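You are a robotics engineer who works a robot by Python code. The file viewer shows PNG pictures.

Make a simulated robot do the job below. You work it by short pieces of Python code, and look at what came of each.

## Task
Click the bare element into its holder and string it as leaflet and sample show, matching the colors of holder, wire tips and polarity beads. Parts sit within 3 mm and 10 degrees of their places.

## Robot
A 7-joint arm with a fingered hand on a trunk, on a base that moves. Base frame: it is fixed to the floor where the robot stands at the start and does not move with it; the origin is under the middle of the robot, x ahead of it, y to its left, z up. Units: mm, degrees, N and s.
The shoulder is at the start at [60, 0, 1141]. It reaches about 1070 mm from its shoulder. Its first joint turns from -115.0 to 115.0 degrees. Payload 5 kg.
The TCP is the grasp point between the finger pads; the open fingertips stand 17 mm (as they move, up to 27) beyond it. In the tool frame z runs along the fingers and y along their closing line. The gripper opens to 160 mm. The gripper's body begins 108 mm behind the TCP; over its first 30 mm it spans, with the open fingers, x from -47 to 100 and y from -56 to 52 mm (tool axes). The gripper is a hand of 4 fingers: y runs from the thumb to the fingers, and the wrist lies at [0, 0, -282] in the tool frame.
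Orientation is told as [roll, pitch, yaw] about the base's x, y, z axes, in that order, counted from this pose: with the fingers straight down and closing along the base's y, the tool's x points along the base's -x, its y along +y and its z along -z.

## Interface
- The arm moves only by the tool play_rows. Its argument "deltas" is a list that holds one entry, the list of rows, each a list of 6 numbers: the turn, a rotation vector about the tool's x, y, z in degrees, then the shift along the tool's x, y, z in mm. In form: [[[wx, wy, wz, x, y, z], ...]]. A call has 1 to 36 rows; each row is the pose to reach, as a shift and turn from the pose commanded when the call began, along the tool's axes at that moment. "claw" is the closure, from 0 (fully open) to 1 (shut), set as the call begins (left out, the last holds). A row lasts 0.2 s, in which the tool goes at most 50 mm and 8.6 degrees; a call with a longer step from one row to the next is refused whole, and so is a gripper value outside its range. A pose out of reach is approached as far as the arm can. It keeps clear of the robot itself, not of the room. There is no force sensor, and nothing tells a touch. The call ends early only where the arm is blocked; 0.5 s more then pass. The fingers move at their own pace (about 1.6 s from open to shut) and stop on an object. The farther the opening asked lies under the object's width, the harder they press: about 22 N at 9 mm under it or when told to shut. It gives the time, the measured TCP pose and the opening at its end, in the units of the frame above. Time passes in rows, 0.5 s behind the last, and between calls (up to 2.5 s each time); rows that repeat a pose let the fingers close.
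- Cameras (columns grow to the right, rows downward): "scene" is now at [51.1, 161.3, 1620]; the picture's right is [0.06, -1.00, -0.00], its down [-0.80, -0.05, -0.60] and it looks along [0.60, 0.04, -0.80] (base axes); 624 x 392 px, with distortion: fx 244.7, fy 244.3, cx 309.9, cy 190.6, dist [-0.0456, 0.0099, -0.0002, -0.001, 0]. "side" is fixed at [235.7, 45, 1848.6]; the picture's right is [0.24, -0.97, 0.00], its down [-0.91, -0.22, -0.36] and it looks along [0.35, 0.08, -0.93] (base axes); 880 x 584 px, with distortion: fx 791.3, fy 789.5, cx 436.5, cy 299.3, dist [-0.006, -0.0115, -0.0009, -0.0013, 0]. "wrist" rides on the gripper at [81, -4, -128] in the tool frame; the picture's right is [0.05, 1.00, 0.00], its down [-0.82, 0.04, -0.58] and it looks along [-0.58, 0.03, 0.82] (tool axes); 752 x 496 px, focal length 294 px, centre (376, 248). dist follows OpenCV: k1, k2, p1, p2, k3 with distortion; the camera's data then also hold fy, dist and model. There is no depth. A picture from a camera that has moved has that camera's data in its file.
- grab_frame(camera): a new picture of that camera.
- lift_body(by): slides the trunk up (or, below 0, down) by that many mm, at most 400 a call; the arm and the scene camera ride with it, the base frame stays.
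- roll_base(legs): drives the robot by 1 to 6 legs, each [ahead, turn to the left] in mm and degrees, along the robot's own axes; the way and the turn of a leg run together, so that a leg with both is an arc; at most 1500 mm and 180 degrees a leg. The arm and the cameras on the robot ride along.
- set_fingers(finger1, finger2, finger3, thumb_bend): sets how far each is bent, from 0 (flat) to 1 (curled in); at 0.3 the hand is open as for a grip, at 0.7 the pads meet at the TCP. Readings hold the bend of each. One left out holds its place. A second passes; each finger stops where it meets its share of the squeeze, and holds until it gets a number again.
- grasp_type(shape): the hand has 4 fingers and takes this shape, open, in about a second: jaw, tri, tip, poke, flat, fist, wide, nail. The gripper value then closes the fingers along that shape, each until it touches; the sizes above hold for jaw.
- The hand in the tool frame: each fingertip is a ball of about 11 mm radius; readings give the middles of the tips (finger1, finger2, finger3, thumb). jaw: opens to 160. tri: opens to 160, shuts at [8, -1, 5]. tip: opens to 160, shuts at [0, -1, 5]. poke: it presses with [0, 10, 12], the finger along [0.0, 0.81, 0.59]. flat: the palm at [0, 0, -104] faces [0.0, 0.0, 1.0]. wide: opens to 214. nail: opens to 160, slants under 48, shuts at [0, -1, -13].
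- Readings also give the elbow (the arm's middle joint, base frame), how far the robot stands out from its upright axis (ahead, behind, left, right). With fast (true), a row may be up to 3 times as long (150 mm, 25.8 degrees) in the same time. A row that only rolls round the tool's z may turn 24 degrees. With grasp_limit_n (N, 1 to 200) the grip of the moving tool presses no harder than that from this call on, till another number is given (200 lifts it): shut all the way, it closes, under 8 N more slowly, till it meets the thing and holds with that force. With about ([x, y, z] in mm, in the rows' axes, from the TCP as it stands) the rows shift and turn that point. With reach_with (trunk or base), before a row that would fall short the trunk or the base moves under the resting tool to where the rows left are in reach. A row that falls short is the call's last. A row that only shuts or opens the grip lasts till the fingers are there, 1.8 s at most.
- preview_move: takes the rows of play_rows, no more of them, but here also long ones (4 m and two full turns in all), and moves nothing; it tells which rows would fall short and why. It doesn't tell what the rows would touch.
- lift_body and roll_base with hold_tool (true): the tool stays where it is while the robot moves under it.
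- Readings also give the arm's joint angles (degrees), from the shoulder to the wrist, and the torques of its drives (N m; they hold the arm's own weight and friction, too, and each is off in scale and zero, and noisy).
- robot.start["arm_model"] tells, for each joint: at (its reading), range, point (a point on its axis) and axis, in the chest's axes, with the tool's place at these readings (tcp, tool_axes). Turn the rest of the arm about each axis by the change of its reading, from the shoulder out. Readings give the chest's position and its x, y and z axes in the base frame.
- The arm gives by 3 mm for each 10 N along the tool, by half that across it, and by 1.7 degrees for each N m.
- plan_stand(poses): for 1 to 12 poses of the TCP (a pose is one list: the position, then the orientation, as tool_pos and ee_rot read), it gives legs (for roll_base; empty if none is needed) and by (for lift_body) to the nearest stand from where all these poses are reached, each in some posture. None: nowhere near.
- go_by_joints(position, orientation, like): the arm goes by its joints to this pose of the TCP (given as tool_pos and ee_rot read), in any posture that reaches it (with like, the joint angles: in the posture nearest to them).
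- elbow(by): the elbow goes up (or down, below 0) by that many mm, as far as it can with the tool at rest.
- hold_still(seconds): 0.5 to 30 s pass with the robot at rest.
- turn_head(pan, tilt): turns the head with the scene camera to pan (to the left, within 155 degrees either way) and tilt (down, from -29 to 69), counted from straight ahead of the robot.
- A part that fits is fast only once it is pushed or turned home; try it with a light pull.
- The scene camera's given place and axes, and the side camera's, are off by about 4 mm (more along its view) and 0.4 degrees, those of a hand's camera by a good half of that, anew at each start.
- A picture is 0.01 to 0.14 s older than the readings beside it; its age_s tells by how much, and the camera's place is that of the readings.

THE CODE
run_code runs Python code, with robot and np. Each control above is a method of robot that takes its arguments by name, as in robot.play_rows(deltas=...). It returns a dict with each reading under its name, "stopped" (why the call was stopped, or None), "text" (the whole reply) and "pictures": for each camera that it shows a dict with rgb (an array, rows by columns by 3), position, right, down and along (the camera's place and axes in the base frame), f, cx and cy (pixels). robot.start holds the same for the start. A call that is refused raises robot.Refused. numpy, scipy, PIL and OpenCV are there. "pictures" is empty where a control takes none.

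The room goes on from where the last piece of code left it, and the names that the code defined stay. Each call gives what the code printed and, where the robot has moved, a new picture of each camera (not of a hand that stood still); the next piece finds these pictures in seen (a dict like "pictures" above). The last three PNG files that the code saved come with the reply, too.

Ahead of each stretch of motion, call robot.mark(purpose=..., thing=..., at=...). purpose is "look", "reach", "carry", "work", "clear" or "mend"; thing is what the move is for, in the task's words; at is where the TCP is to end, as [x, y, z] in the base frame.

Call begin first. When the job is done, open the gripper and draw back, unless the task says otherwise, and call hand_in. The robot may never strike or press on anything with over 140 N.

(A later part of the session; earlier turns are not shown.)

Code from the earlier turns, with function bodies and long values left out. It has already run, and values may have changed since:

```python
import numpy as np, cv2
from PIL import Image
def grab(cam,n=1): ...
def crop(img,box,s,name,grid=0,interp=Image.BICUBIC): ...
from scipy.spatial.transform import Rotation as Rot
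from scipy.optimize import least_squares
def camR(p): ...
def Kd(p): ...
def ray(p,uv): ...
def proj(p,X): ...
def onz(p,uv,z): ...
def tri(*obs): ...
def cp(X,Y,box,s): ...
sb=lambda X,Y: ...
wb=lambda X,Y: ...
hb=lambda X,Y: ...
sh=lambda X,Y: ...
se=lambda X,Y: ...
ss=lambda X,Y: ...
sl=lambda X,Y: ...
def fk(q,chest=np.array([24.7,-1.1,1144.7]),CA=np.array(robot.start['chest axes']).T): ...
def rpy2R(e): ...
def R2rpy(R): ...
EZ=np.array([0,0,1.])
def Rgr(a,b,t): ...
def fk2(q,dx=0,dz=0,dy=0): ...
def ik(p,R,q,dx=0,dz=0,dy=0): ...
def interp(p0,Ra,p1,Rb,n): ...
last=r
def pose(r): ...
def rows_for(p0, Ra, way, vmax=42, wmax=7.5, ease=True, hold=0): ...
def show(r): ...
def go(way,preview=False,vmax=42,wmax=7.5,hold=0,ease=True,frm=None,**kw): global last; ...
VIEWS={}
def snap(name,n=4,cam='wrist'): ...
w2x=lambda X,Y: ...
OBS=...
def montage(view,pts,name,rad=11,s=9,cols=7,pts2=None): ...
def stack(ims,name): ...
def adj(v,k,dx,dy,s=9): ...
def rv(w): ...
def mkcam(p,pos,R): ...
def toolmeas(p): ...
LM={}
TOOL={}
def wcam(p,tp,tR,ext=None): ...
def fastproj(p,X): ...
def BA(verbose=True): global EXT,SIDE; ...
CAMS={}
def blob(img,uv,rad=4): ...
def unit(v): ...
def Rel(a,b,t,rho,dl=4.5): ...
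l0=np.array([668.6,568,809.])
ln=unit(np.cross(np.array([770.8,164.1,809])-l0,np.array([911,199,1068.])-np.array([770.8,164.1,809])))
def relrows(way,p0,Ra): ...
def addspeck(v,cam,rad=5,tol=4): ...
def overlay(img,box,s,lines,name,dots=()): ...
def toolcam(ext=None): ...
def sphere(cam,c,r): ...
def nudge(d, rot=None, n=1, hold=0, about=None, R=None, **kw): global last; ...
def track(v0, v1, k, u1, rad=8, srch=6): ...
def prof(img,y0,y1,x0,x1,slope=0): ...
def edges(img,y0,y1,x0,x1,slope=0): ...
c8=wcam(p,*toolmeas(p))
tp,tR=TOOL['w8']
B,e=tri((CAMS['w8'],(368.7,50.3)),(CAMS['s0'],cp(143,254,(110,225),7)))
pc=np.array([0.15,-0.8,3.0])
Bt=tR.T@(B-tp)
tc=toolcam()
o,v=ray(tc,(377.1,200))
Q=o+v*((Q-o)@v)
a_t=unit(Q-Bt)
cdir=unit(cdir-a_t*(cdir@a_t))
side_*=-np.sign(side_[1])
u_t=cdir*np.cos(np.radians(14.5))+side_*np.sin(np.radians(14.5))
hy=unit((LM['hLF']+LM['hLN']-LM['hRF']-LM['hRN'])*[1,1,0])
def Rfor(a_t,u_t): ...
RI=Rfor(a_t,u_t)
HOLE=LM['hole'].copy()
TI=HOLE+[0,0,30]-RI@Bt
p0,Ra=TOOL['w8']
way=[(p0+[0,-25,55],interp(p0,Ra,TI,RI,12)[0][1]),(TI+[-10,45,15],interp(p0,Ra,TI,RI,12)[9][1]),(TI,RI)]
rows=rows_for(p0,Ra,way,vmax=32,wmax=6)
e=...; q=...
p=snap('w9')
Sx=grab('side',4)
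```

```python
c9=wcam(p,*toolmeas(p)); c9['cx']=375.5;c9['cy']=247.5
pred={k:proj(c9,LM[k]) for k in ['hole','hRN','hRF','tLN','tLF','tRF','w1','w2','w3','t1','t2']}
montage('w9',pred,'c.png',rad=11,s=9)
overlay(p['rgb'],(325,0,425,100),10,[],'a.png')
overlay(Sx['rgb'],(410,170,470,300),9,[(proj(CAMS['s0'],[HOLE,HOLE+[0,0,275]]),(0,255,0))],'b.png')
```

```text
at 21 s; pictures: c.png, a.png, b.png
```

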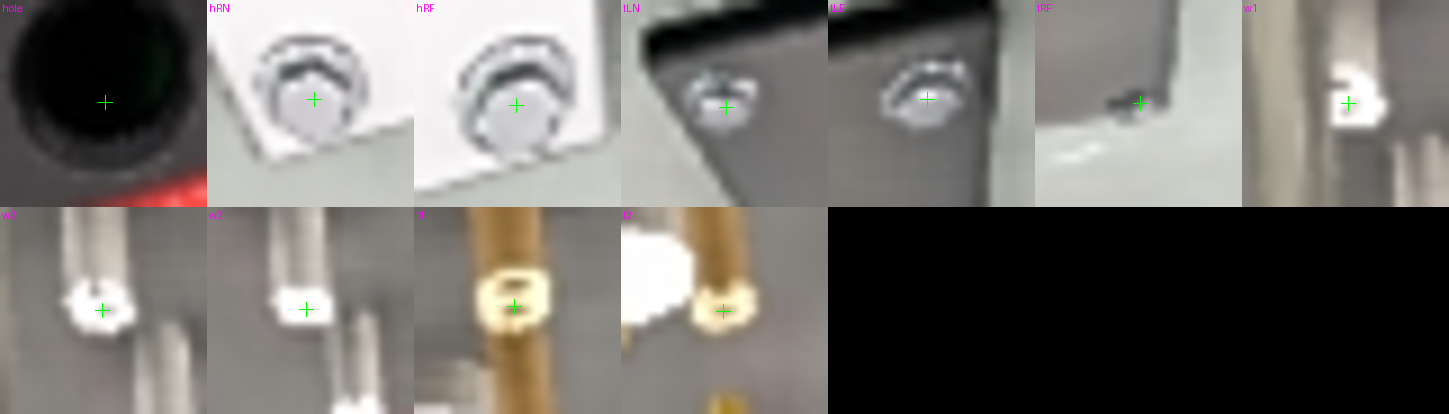

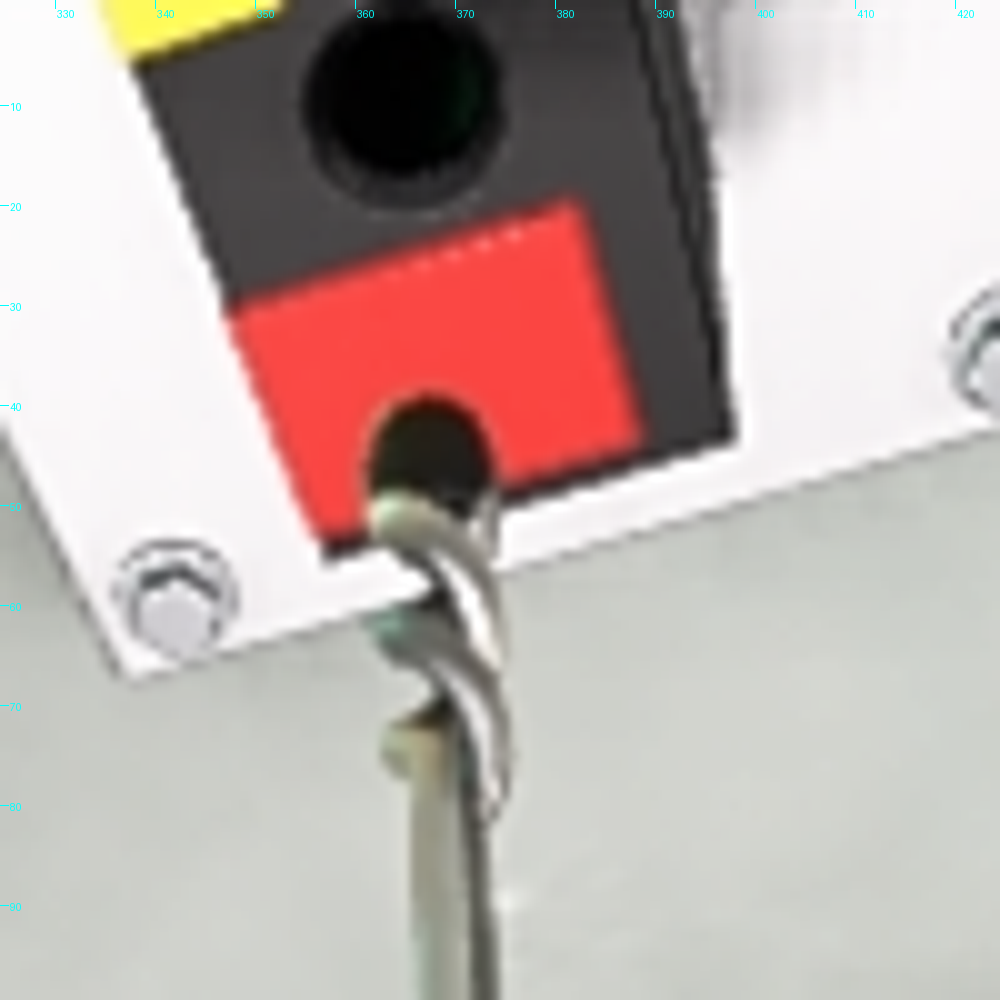

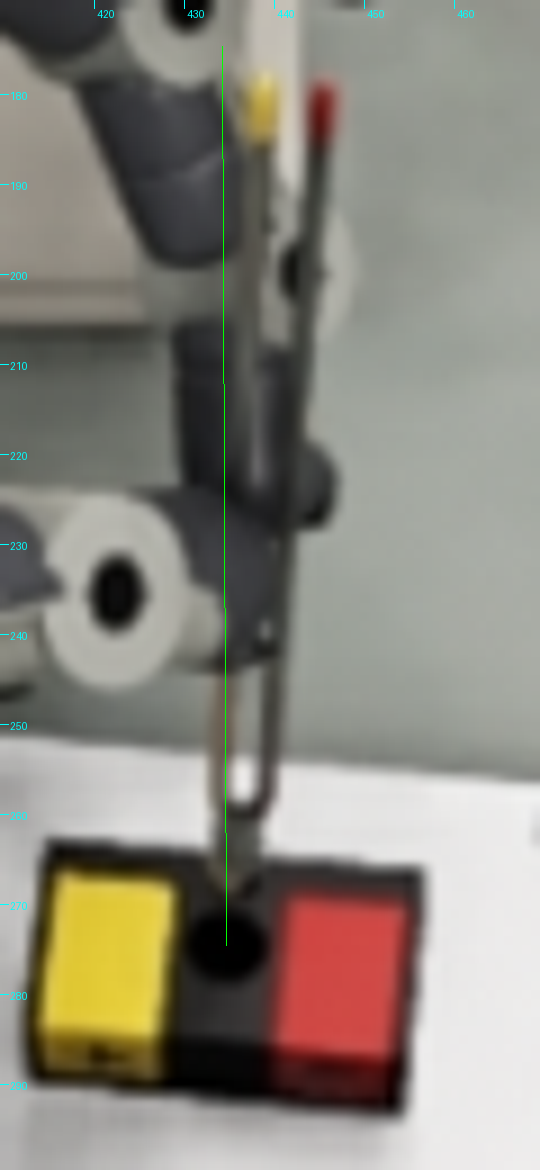

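```python
OBS['w9']={k:tuple(u) for k,u in pred.items() if k not in ('tRF','w1')}
for k,d in {'hRN':(-2,-5),'hRF':(0,-4),'tLN':(-3,-6),'tLF':(-3,-5),'w2':(-2,-4),'w3':(-3,-4),'t1':(0,-6),'t2':(1,-4)}.items(): adj('w9',k,*d)
OBS['w9']['hole']=cp(405,103,(325,0),10)
BA(False); HOLE=LM['hole'].copy(); print('hole',HOLE)
tp,tR=TOOL['w9']; cs=CAMS['s0']; cw=CAMS['w9']
sx=lambda X,Y:cp(X,Y,(410,170),9)
B,e=tri((cw,cp(430,465,(325,0),10)),(cs,sx(236,876))); print('ball',B,e,'tool',tR.T@(B-tp),'was',Bt)
def plane(cam,u1,u2):
    o,v1=ray(cam,u1);_,v2=ray(cam,u2); return o,unit(np.cross(v1,v2))
def onplane(cam,uv,pl):
    o,v=ray(cam,uv); return o+v*((pl[0]-o)@pl[1])/(v@pl[1])
im=overlay(p['rgb'],(360,380,420,445),10,[],None); im2=overlay(p['rgb'],(350,150,410,215),10,[],None); stack([im2,im],'a.png')
overlay(Sx['rgb'],(430,172,454,196),30,[],'b.png')
pl=plane(cw,cp(430,465,(325,0),10),(389.3,435))
tm=0.5*(np.array(sx(263,108))+np.array(sx(321,113))); Tm=onplane(cs,tm,pl); print('tip mid',Tm,np.linalg.norm(Tm-B))
o,v=ray(cs,tm); ss_=np.linspace(700,1000,3001); d=np.linalg.norm(o+np.outer(ss_,v)-B,axis=1); T2=o+v*ss_[np.argmin(abs(d-237.8))]; print('by length',T2)
Y,Rd=onz(cs,sx(263,108),Tm[2]),onz(cs,sx(321,113),Tm[2]); print(Y-Rd,np.degrees(np.arctan2(-(Y-Rd)[0],(Y-Rd)[1])))
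```

```text
EXT [ 1.01 -1.58  1.22  0.05 -0.07  0.17] sd [0.9  1.15 0.86 0.09 0.13 0.1 ] SIDE [-1.15 -1.11  2.55 -0.02 -0.01  0.01] pp [ 0.03 -0.02]
w0 dpose [ 0.46 -0.02 -0.02  0.04  0.01 -0.04] rms 0.15 {}
w1 dpose [-0.43 -0.34 -0.38 -0.02  0.03 -0.02] rms 0.1 {}
w2 dpose [ 0.15  0.19  0.37 -0.02 -0.02  0.01] rms 0.09 {}
w3 dpose [-0.47  0.33 -0.06  0.03  0.01 -0.02] rms 0.07 {}
w4 dpose [ 0.29  0.34 -0.2  -0.03 -0.01  0.08] rms 0.12 {}
w5 dpose [ 0.38  0.39 -0.22 -0.02  0.01  0.06] rms 0.12 {}
w6 dpose [ 0.26 -0.63  0.25  0.   -0.01 -0.02] rms 0.14 {}
w7 dpose [-0.16  0.17 -0.32  0.01  0.   -0.02] rms 0.04 {}
w8 dpose [-0.53 -0.37  0.39  0.01  0.   -0.03] rms 0.11 {}
w9 dpose [ 0.05 -0.07  0.13 -0.02 -0.    0.01] rms 0.1 {}
s0 {}
hole [647.75 146.82 836.18]
ball [647.95 145.45 864.31] [array([0.2, 0.1]), array([-0.1,  0.1])] tool [ 77.97 -10.63  98.65] was [ 75.85 -10.2   95.28]
tip mid [ 646.96  138.09 1101.99] 237.7943290098885
by length [ 646.94  138.08 1102.03]
[-0.99  6.89  0.  ] 8.139400162740417
at 21 s; pictures: a.png, b.png
```

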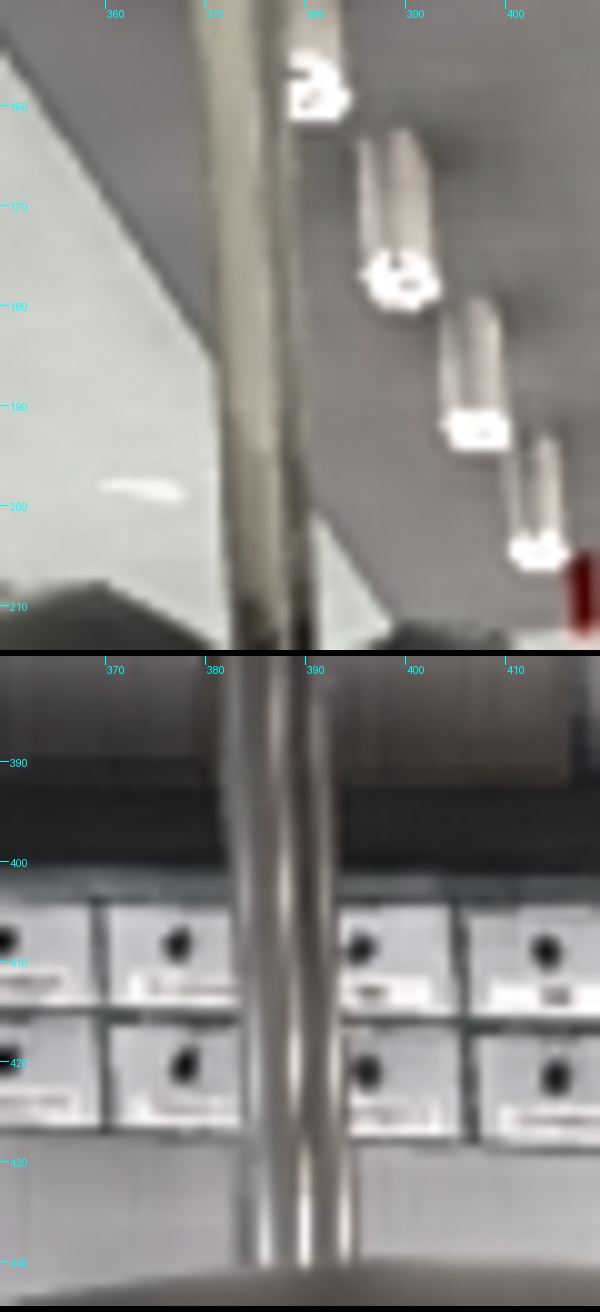

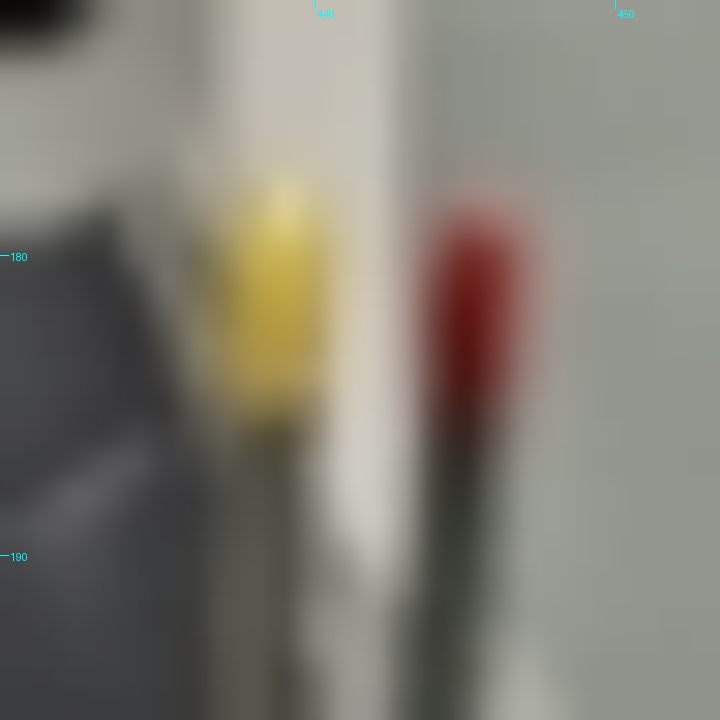

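```python
ax=unit(Tm-B); w=np.degrees(np.cross(ax,EZ)); print(w)
Bt=tR.T@(B-tp); RI=rv(w)@tR; TI=HOLE+[0,0,6]-RI@Bt
robot.mark(purpose="carry",thing="bare element",at=[float(v) for v in TI])
go([(TI,RI)],frm=TOOL['w9'],vmax=9,hold=1)
p=snap('w10'); Sx=grab('side',4); print(toolmeas(p)[0],TI)
overlay(p['rgb'],(325,0,435,100),10,[],'a.png')
overlay(Sx['rgb'],(410,170,470,300),9,[(proj(CAMS['s0'],[HOLE,HOLE+[0,0,250]]),(0,255,0))],'b.png')
```

```text
[-1.77  0.24  0.  ]
t 22.8 pos [648.5, 155.0, 968.8] rot [6.6, -41.3, -104.1] grip 5.6 stopped None
   q [-59.2, 35.7, -27.3, 104.4, -41.4, 83.2, 30.5] tau [1.99, -17.52, -6.62, -6.59, -1.48, 0.41, 0.15]
   tips [[30.0, 93.7, 4.2], [0.7, 8.1, 3.5], [-29.6, 94.9, 4.6], [-0.4, -11.6, 2.4]] [0.27, 0.71, 0.27, 0.69]
[647.97 155.43 969.43] [648.91 154.57 968.12]
at 23 s; pictures: scene, wrist, side, a.png, b.png
```

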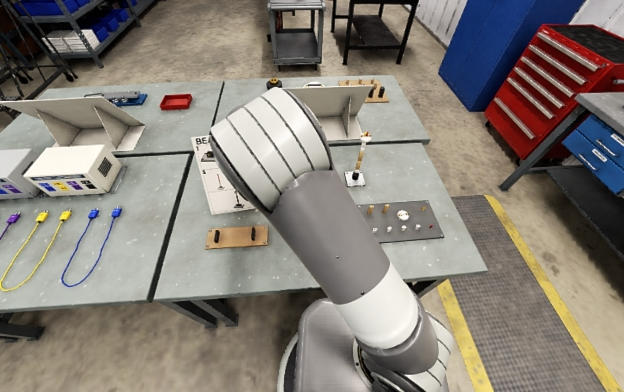

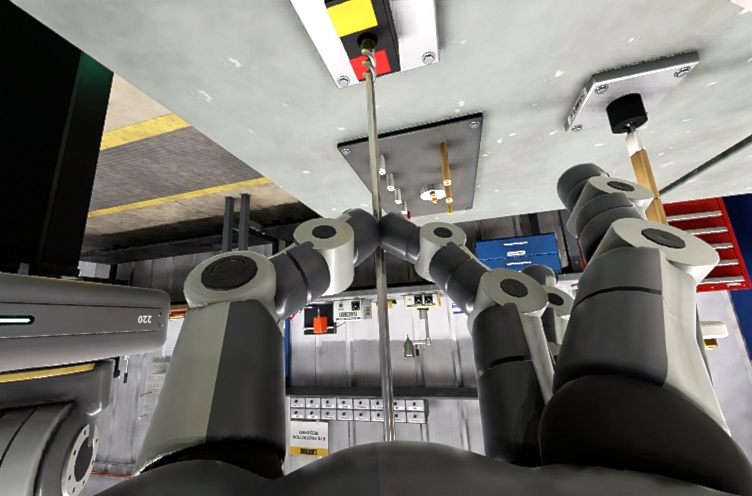

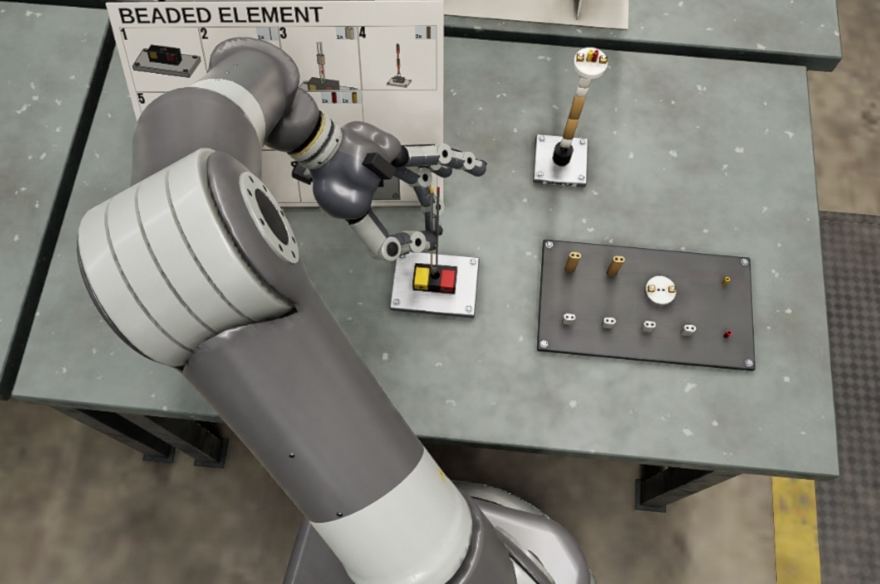

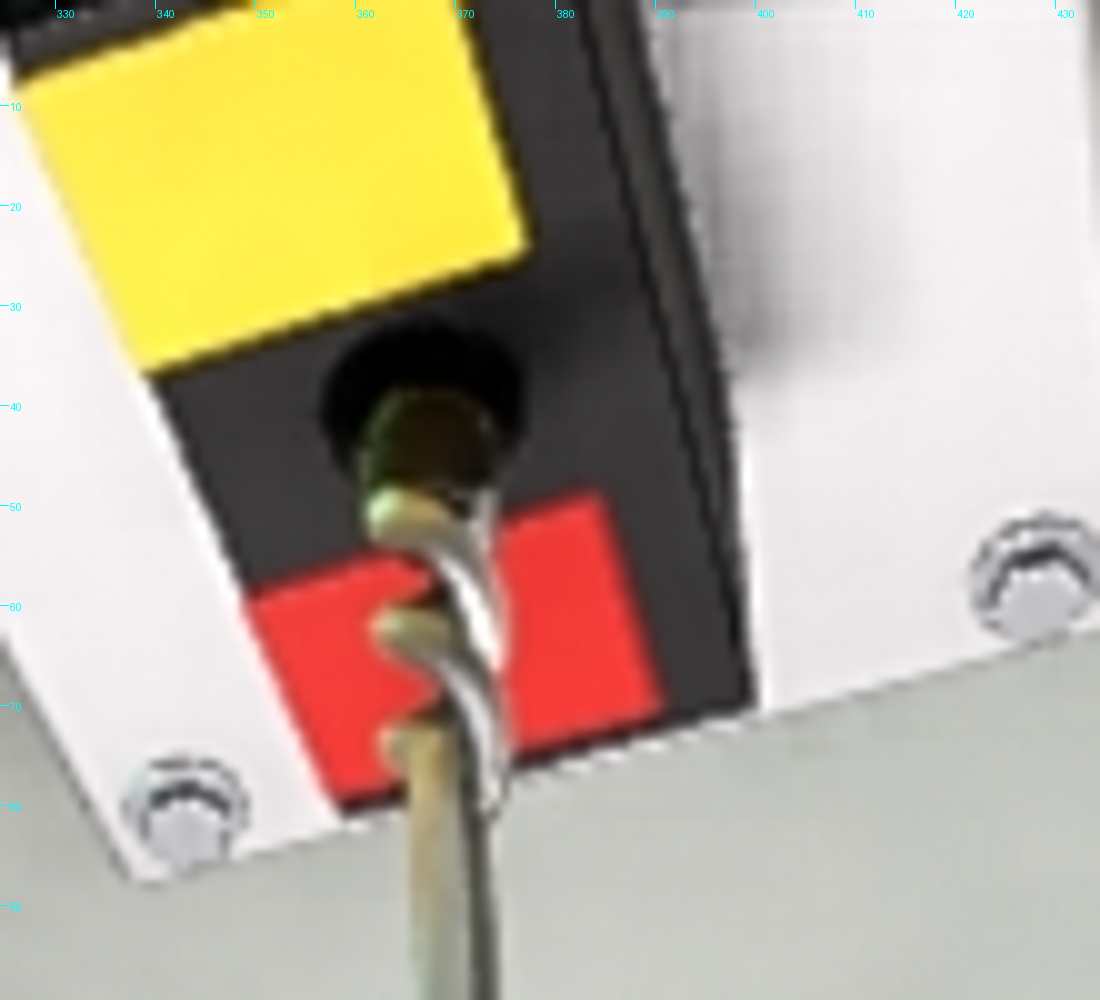

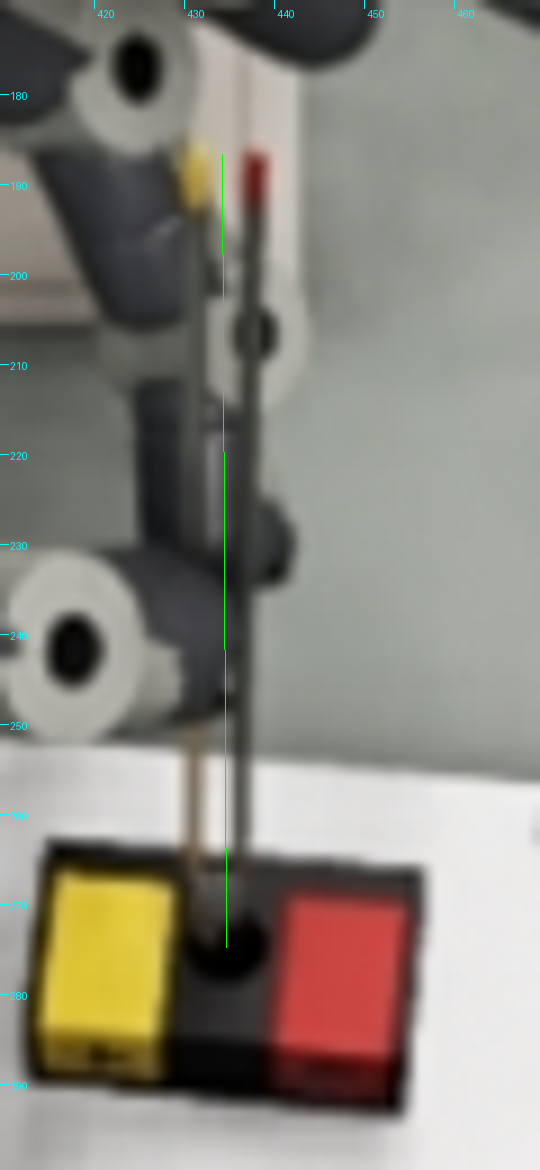

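```python
def jac(q):
    p,R,_=fk2(np.array(q,float),160); J=np.zeros((6,7))
    for i in range(7):
        d=np.array(q,float); d[i]+=.01; p2,R2,_=fk2(d,160)
        J[:3,i]=(p2-p)/np.radians(.01)/1000; J[3:,i]=Rot.from_matrix(R2@R.T).as_rotvec()/np.radians(.01)
    return J
def force(r,ref):
    J=jac(r['joint angles'])[:3]; dt=np.array(r['joint torques'])-np.array(ref['joint torques'])
    w=np.array([1,1,1,1.5,4,4,4]); return -np.linalg.lstsq(J.T*w[:,None],dt*w,rcond=None)[0]
REF=last
robot.mark(purpose="work",thing="bare element",at=[648,154,950])
nudge([0.2,-0.7,-16],n=5)
print('F',force(last,REF))
p=snap('w11'); Sx=grab('side',4); print(toolmeas(p)[0])
overlay(p['rgb'],(325,10,435,120),9,[],'a.png')
overlay(Sx['rgb'],(410,170,470,300),9,[(proj(CAMS['s0'],[HOLE,HOLE+[0,0,235]]),(0,255,0))],'b.png')
```

```text
t 24.2 pos [648.5, 155.4, 952.7] rot [6.6, -41.3, -104.1] grip 5.6 stopped None
   q [-58.7, 37.4, -26.7, 104.5, -40.3, 81.2, 31.8] tau [1.97, -18.19, -6.56, -5.87, -1.26, 0.48, 0.17]
   tips [[30.0, 93.7, 4.2], [0.7, 8.1, 3.5], [-29.6, 94.9, 4.6], [-0.4, -11.6, 2.4]] [0.27, 0.71, 0.27, 0.69]
F [0.78 0.08 0.3 ]
[648.52 155.67 952.74]
at 24 s; pictures: scene, wrist, side, a.png, b.png
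```

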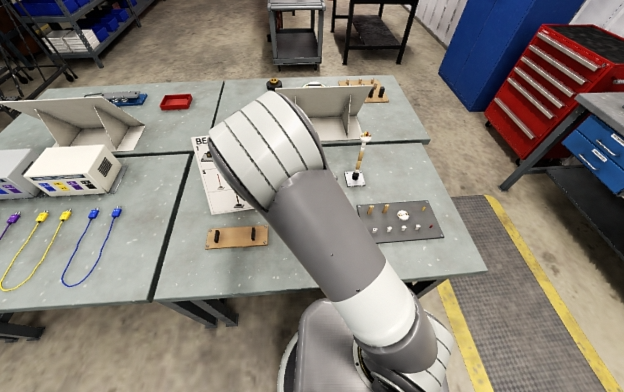

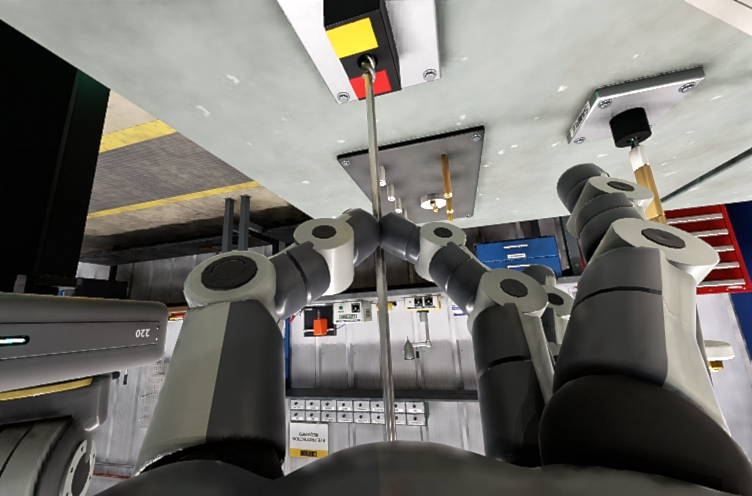

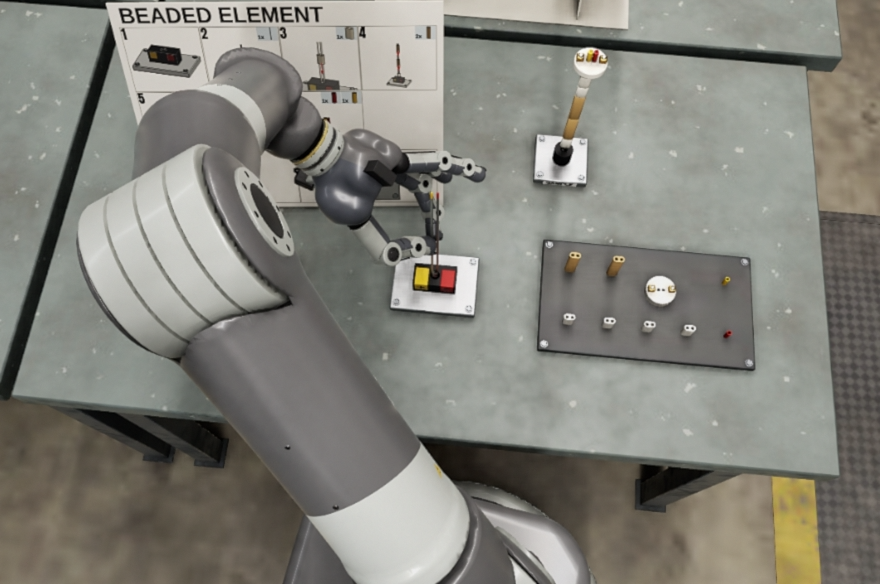

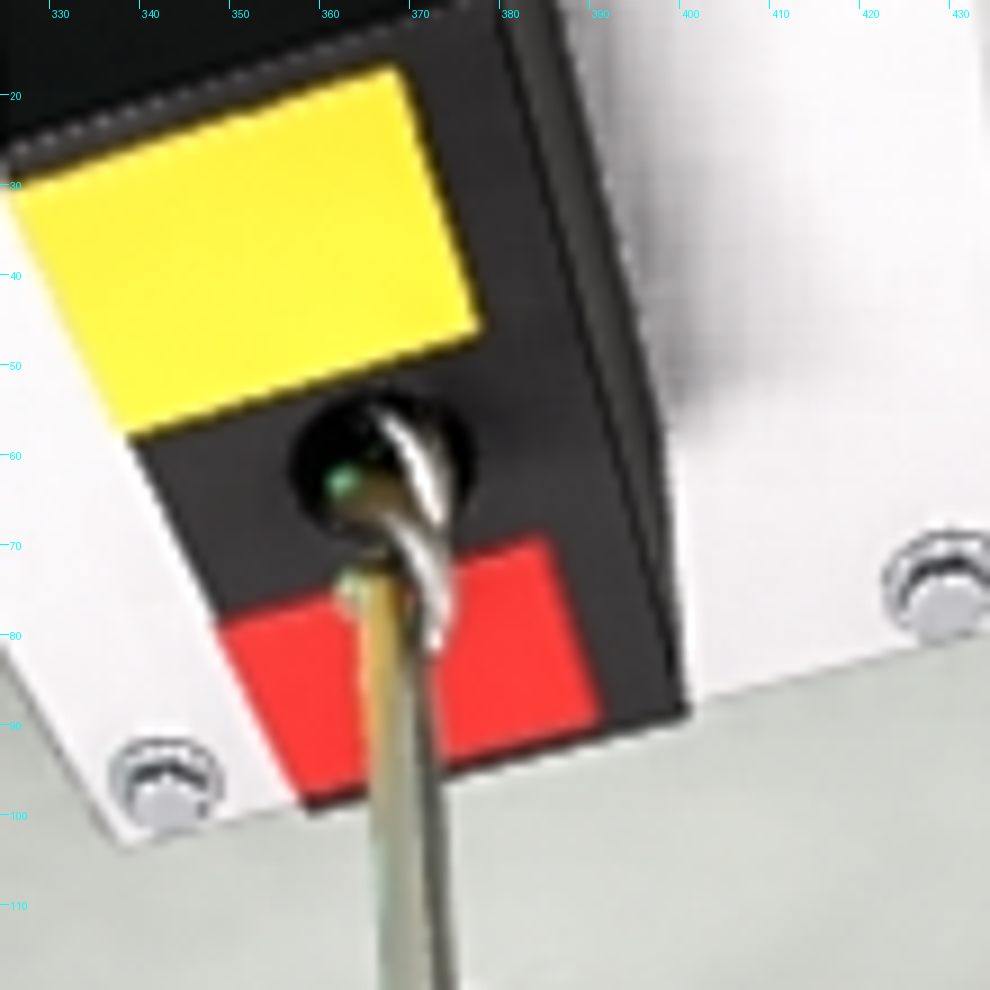

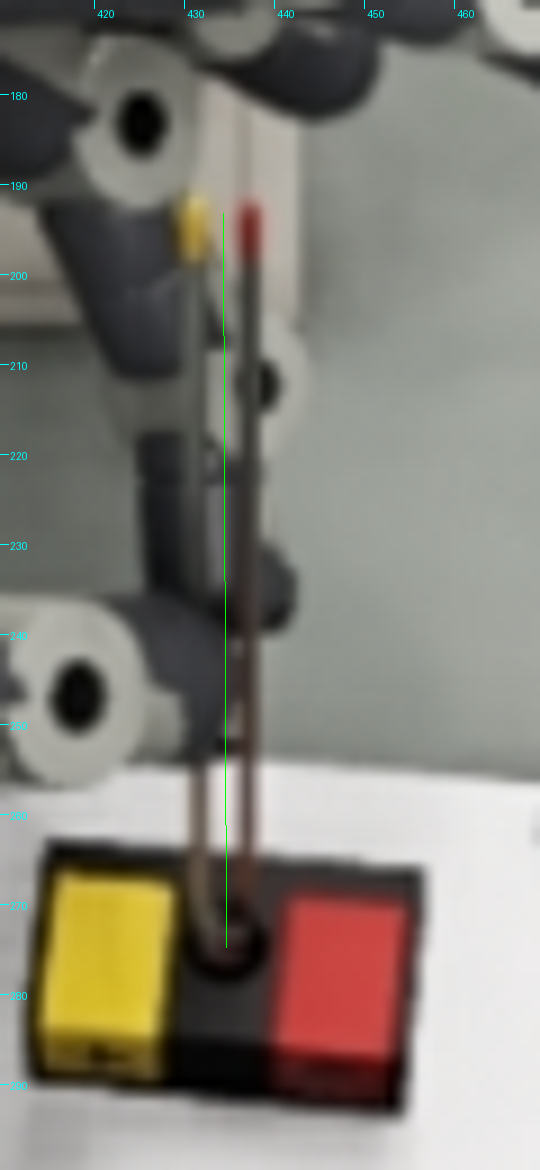

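```python
robot.mark(purpose="work",thing="bare element",at=[648,155,944])
nudge([0,0,-8],n=4)
print('F',force(last,REF))
p=snap('w12'); Sx=grab('side',4); print(toolmeas(p)[0])
overlay(p['rgb'],(325,10,435,120),9,[],'a.png')
overlay(Sx['rgb'],(410,170,470,300),9,[(proj(CAMS['s0'],[HOLE,HOLE+[0,0,227]]),(0,255,0))],'b.png')
```

```text
t 25.3 pos [648.8, 154.4, 946.9] rot [6.6, -41.3, -104.2] grip 5.6 stopped None
   q [-58.4, 38.2, -26.5, 104.6, -39.8, 80.2, 32.5] tau [0.97, -17.73, -6.36, -6.62, -1.19, 0.36, 0.06]
   tips [[30.0, 93.7, 4.2], [0.7, 8.1, 3.5], [-29.6, 94.9, 4.6], [-0.4, -11.6, 2.4]] [0.27, 0.71, 0.27, 0.69]
F [ 0.39 -1.19  0.34]
[648.9  154.42 946.51]
at 25 s; pictures: scene, wrist, side, a.png, b.png
```

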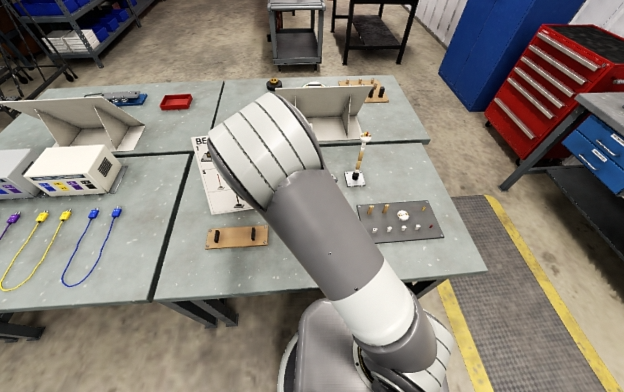

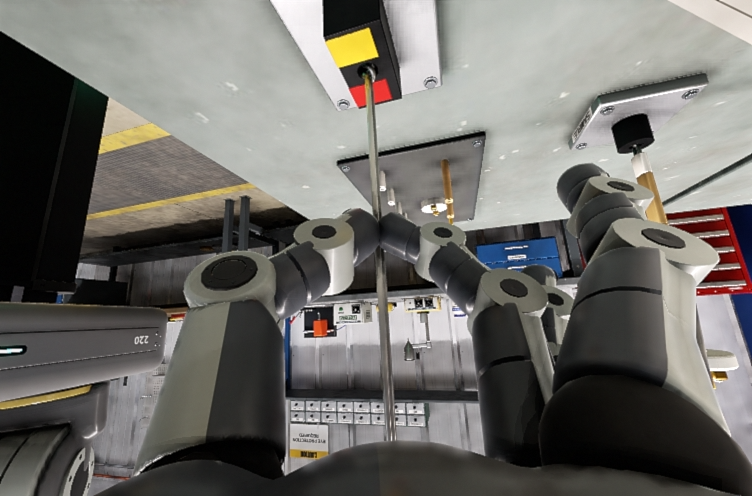

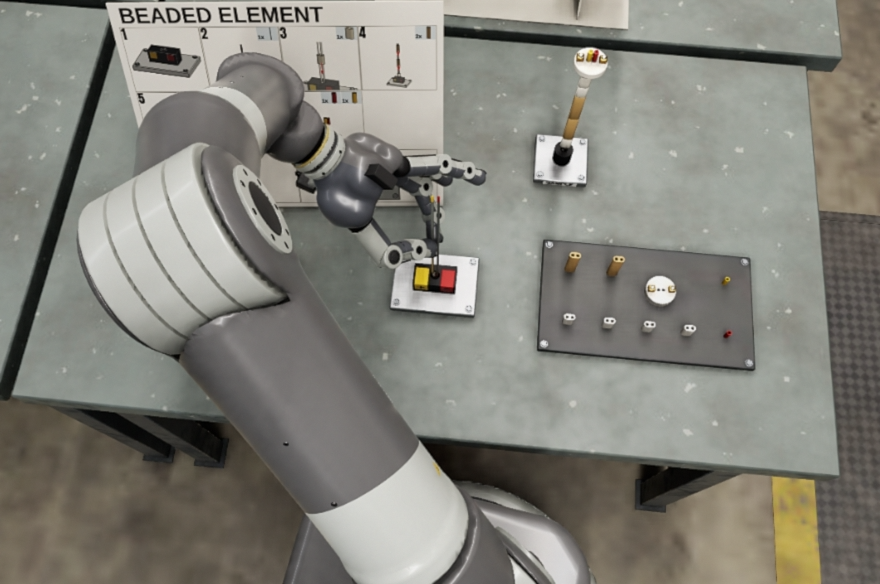

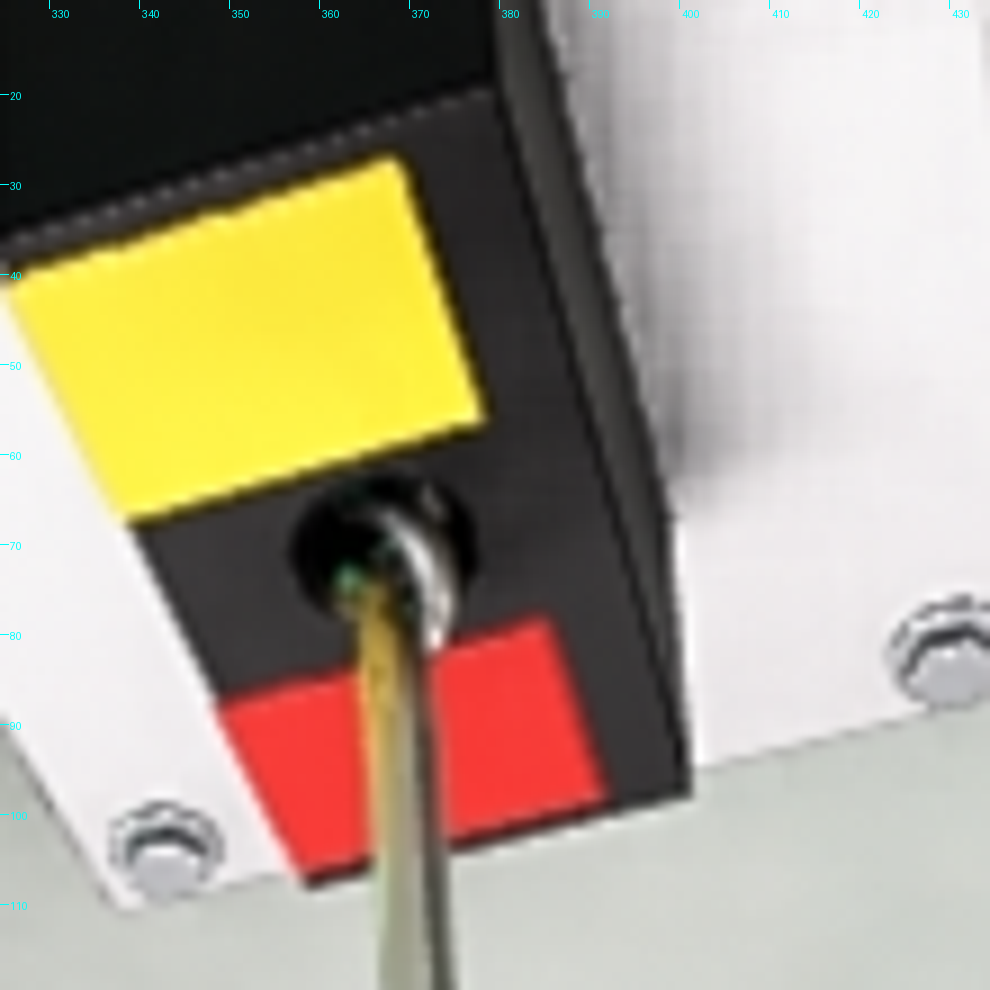

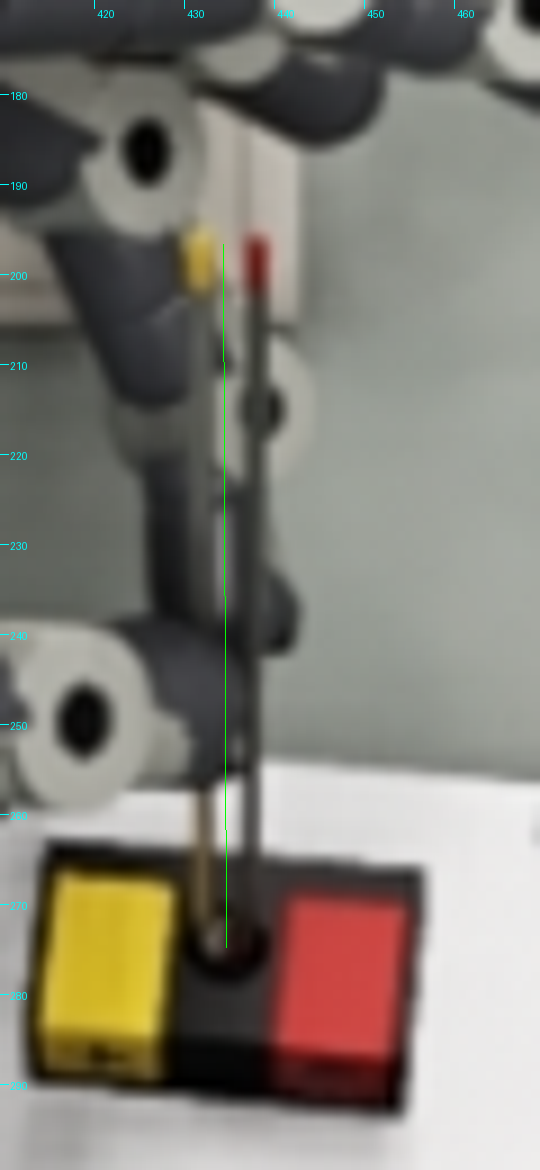

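```python
def quickpose(v,ref,keys,rad=8,srch=5,thr=.8):
    p=VIEWS[v]; tp,tR=toolmeas(p); c=wcam(p,tp,tR); c['cx']=375.5;c['cy']=247.5; ob={}
    for k in keys:
        if k in OBS[ref]:
            u0=proj(c,LM[k])
            if not(12<u0[0]<740 and 12<u0[1]<440): continue
            u,sc=track(ref,v,k,u0,rad=rad,srch=srch)
            if sc>thr: ob[k]=u
    OBS[v]=ob; return fitpose(v)
def fitpose(v):
    p=VIEWS[v]; tp,tR=toolmeas(p); ob=OBS[v]; ks=[k for k in ob if k in LM]
    def cam(x):
        c=wcam(p,tp+x[:3],rv(x[3:])@tR); c['cx']=375.5;c['cy']=247.5; return c
    def f(x):
        r=[x[:3]/.8,x[3:]/.1]
        if ks: r.append(((fastproj(cam(x),np.array([LM[k] for k in ks]))-np.array([ob[k] for k in ks]))/.35).ravel())
        return np.concatenate(r)
    s=least_squares(f,np.zeros(6),loss='soft_l1',f_scale=1.5); x=s.x
    TOOL[v]=(tp+x[:3],rv(x[3:])@tR); CAMS[v]=cam(x)
    print(v,'tool',TOOL[v][0],R2rpy(TOOL[v][1]),'d',x,'n',len(ks),'res',{k:round(float(np.linalg.norm(e)*.35),1) for k,e in zip(ks,s.fun[6:].reshape(-1,2))})
    return TOOL[v]
KS=['hRN','hRF','tLN','tLF','t1','t2','w2']
for a,b in (('w10','w9'),('w11','w10'),('w12','w11')): quickpose(a,b,KS,rad=7,thr=.7)
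robot.mark(purpose="work",thing="bare element",at=[648,155,939])
nudge([0,0,-6],n=4)
print('F',force(last,REF))
p=snap('w13'); Sx=grab('side',4); quickpose('w13','w12',KS,rad=7,thr=.7)
overlay(p['rgb'],(325,10,435,120),9,[],'a.png')
overlay(Sx['rgb'],(410,170,470,300),9,[(proj(CAMS['s0'],[HOLE,HOLE+[0,0,227]]),(0,255,0))],'b.png')
```

```text
w10 tool [648.8  156.12 969.21] [   6.66  -41.3  -104.18] d [ 0.84  0.69 -0.22 -0.02 -0.06  0.03] n 7 res {'hRN': 0.3, 'hRF': 0.3, 'tLN': 0.0, 'tLF': 0.2, 't1': 0.2, 't2': 0.7, 'w2': 0.2}
w11 tool [649.27 156.29 953.11] [   6.73  -41.32 -104.24] d [ 0.75  0.62  0.37 -0.04 -0.04 -0.01] n 7 res {'hRN': 0.4, 'hRF': 0.2, 'tLN': 0.3, 'tLF': 0.5, 't1': 0.5, 't2': 1.3, 'w2': 0.2}
w12 tool [649.35 156.22 945.97] [   6.77  -41.31 -104.3 ] d [ 0.46  1.81 -0.54 -0.01 -0.04 -0.01] n 7 res {'hRN': 0.5, 'hRF': 0.3, 'tLN': 0.3, 'tLF': 0.5, 't1': 0.6, 't2': 1.5, 'w2': 0.1}
t 26.4 pos [648.8, 154.9, 940.8] rot [6.8, -41.3, -104.1] grip 5.7 stopped None
   q [-58.4, 38.7, -26.3, 104.7, -39.5, 79.5, 33.1] tau [1.13, -17.31, -6.03, -6.06, -0.79, 0.26, 0.12]
   tips [[30.0, 93.7, 4.2], [0.7, 8.1, 3.5], [-29.6, 94.9, 4.6], [-0.4, -11.6, 2.4]] [0.27, 0.71, 0.27, 0.69]
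F [ 0.86 -1.24  2.61]
w13 tool [648.64 156.76 940.33] [   6.77  -41.38 -104.19] d [ 0.06  1.67  0.23 -0.05 -0.05 -0.01] n 7 res {'hRN': 0.4, 'hRF': 0.2, 'tLN': 0.3, 'tLF': 1.0, 't1': 0.9, 't2': 1.8, 'w2': 0.0}
at 26 s; pictures: scene, wrist, side, a.png, b.png
```

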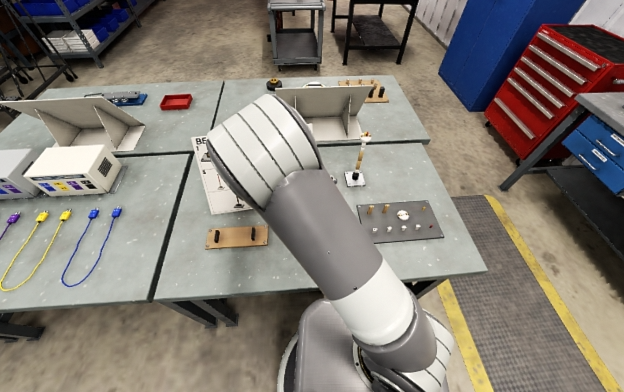

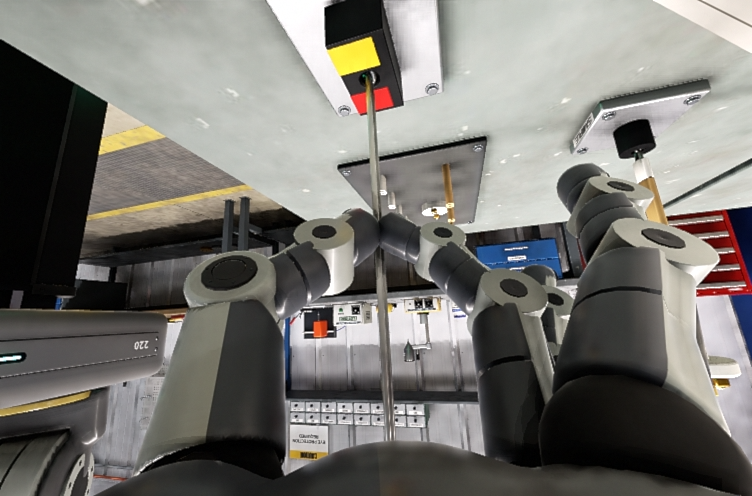

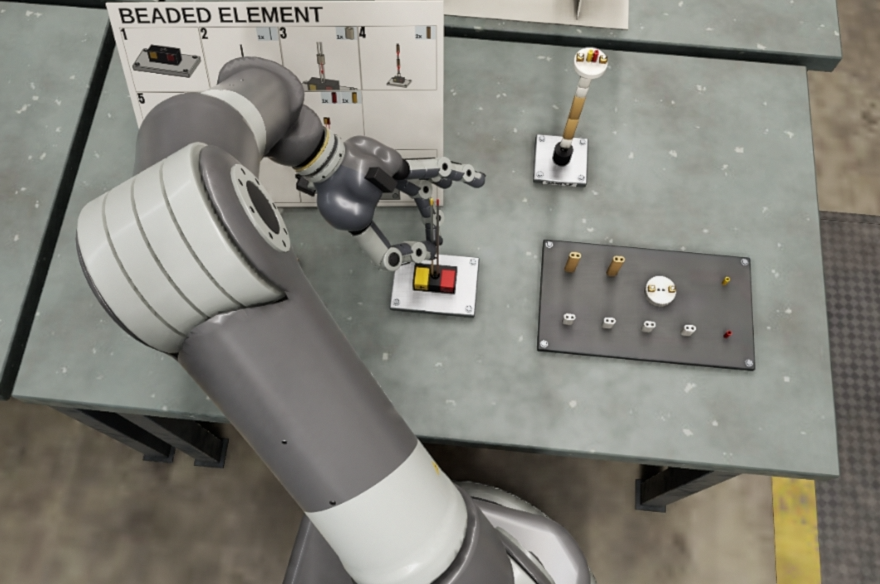

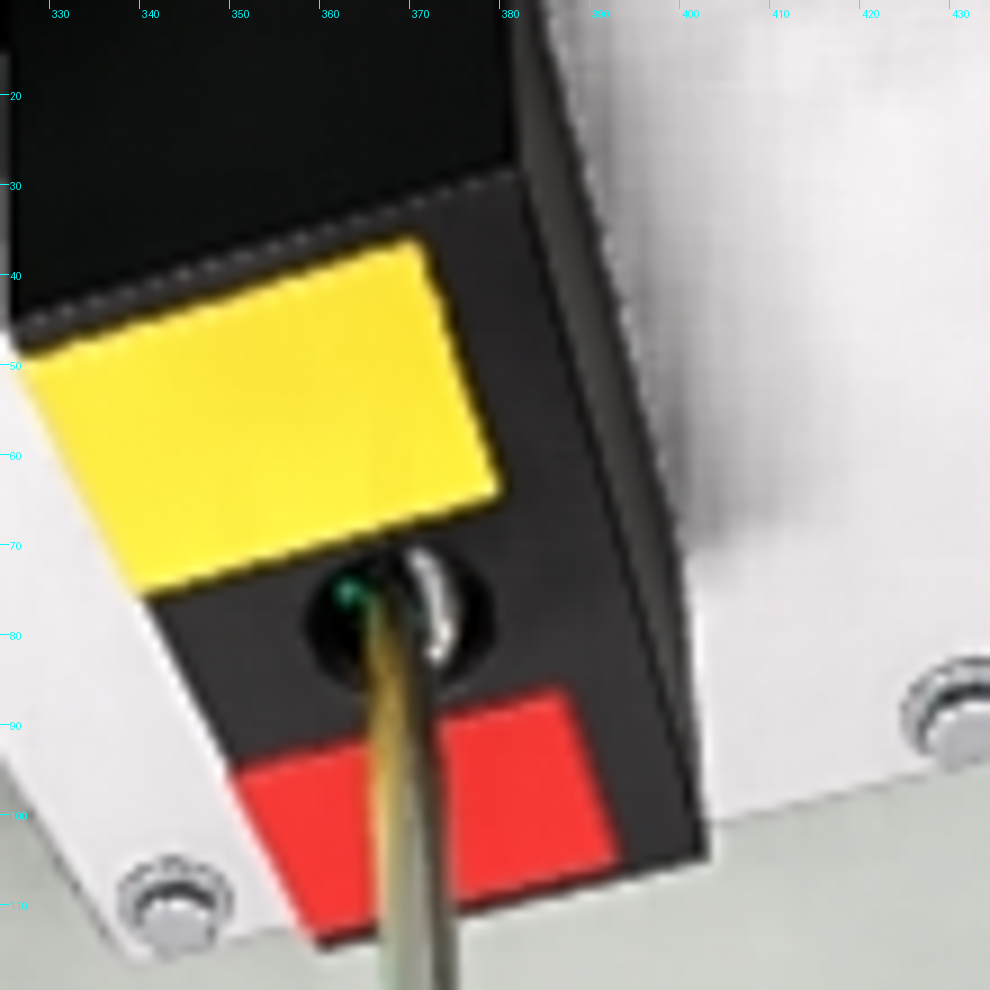

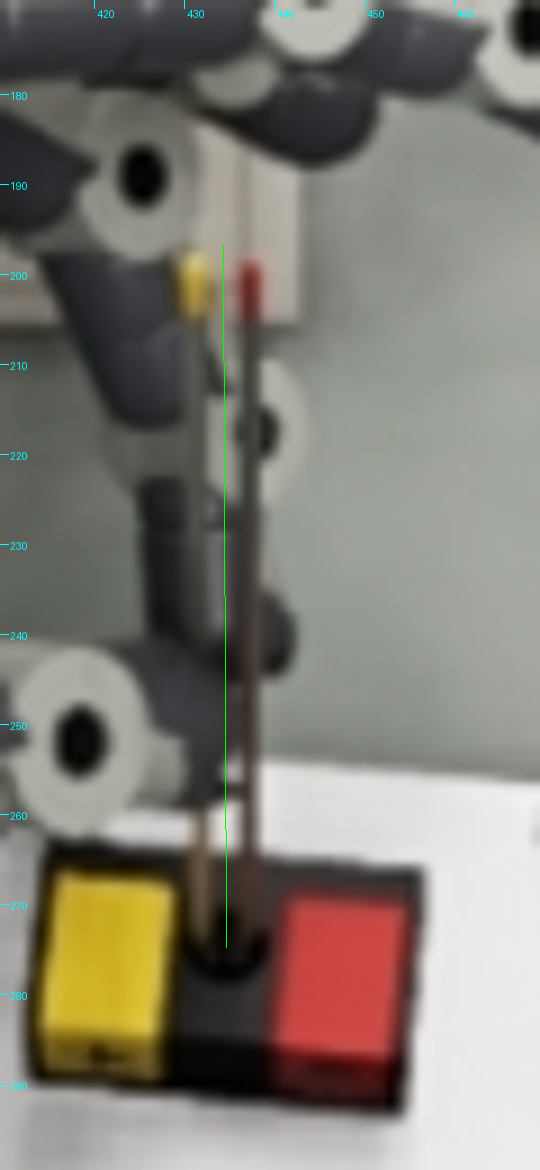

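```python
nudge([0,0,-4],n=4)
print('F',force(last,REF))
p=snap('w14'); Sx=grab('side',4); quickpose('w14','w13',KS[:4],rad=7,thr=.7)
overlay(p['rgb'],(325,10,435,120),9,[],'a.png')
overlay(Sx['rgb'],(410,170,470,300),9,[(proj(CAMS['s0'],[HOLE,HOLE+[0,0,227]]),(0,255,0))],'b.png')
```

```text
t 27.7 pos [650.0, 160.1, 935.8] rot [6.7, -41.1, -103.7] grip 2.5 stopped None
   q [-58.3, 39.2, -25.9, 104.3, -39.1, 79.1, 33.3] tau [7.04, -16.47, -10.76, -3.01, -2.95, 1.75, 0.04]
   tips [[30.0, 93.7, 4.2], [0.2, 3.8, 3.0], [-29.6, 94.9, 4.6], [0.3, -9.1, 1.0]] [0.27, 0.73, 0.27, 0.7]
F [ 1.67 10.52 -3.11]
w14 tool [650.07 161.58 935.56] [   6.61  -41.11 -103.72] d [ 0.03  1.07 -0.56  0.05  0.03  0.02] n 4 res {'hRN': 0.2, 'hRF': 0.3, 'tLN': 0.8, 'tLF': 0.8}
at 28 s; pictures: scene, wrist, side, a.png, b.png
```

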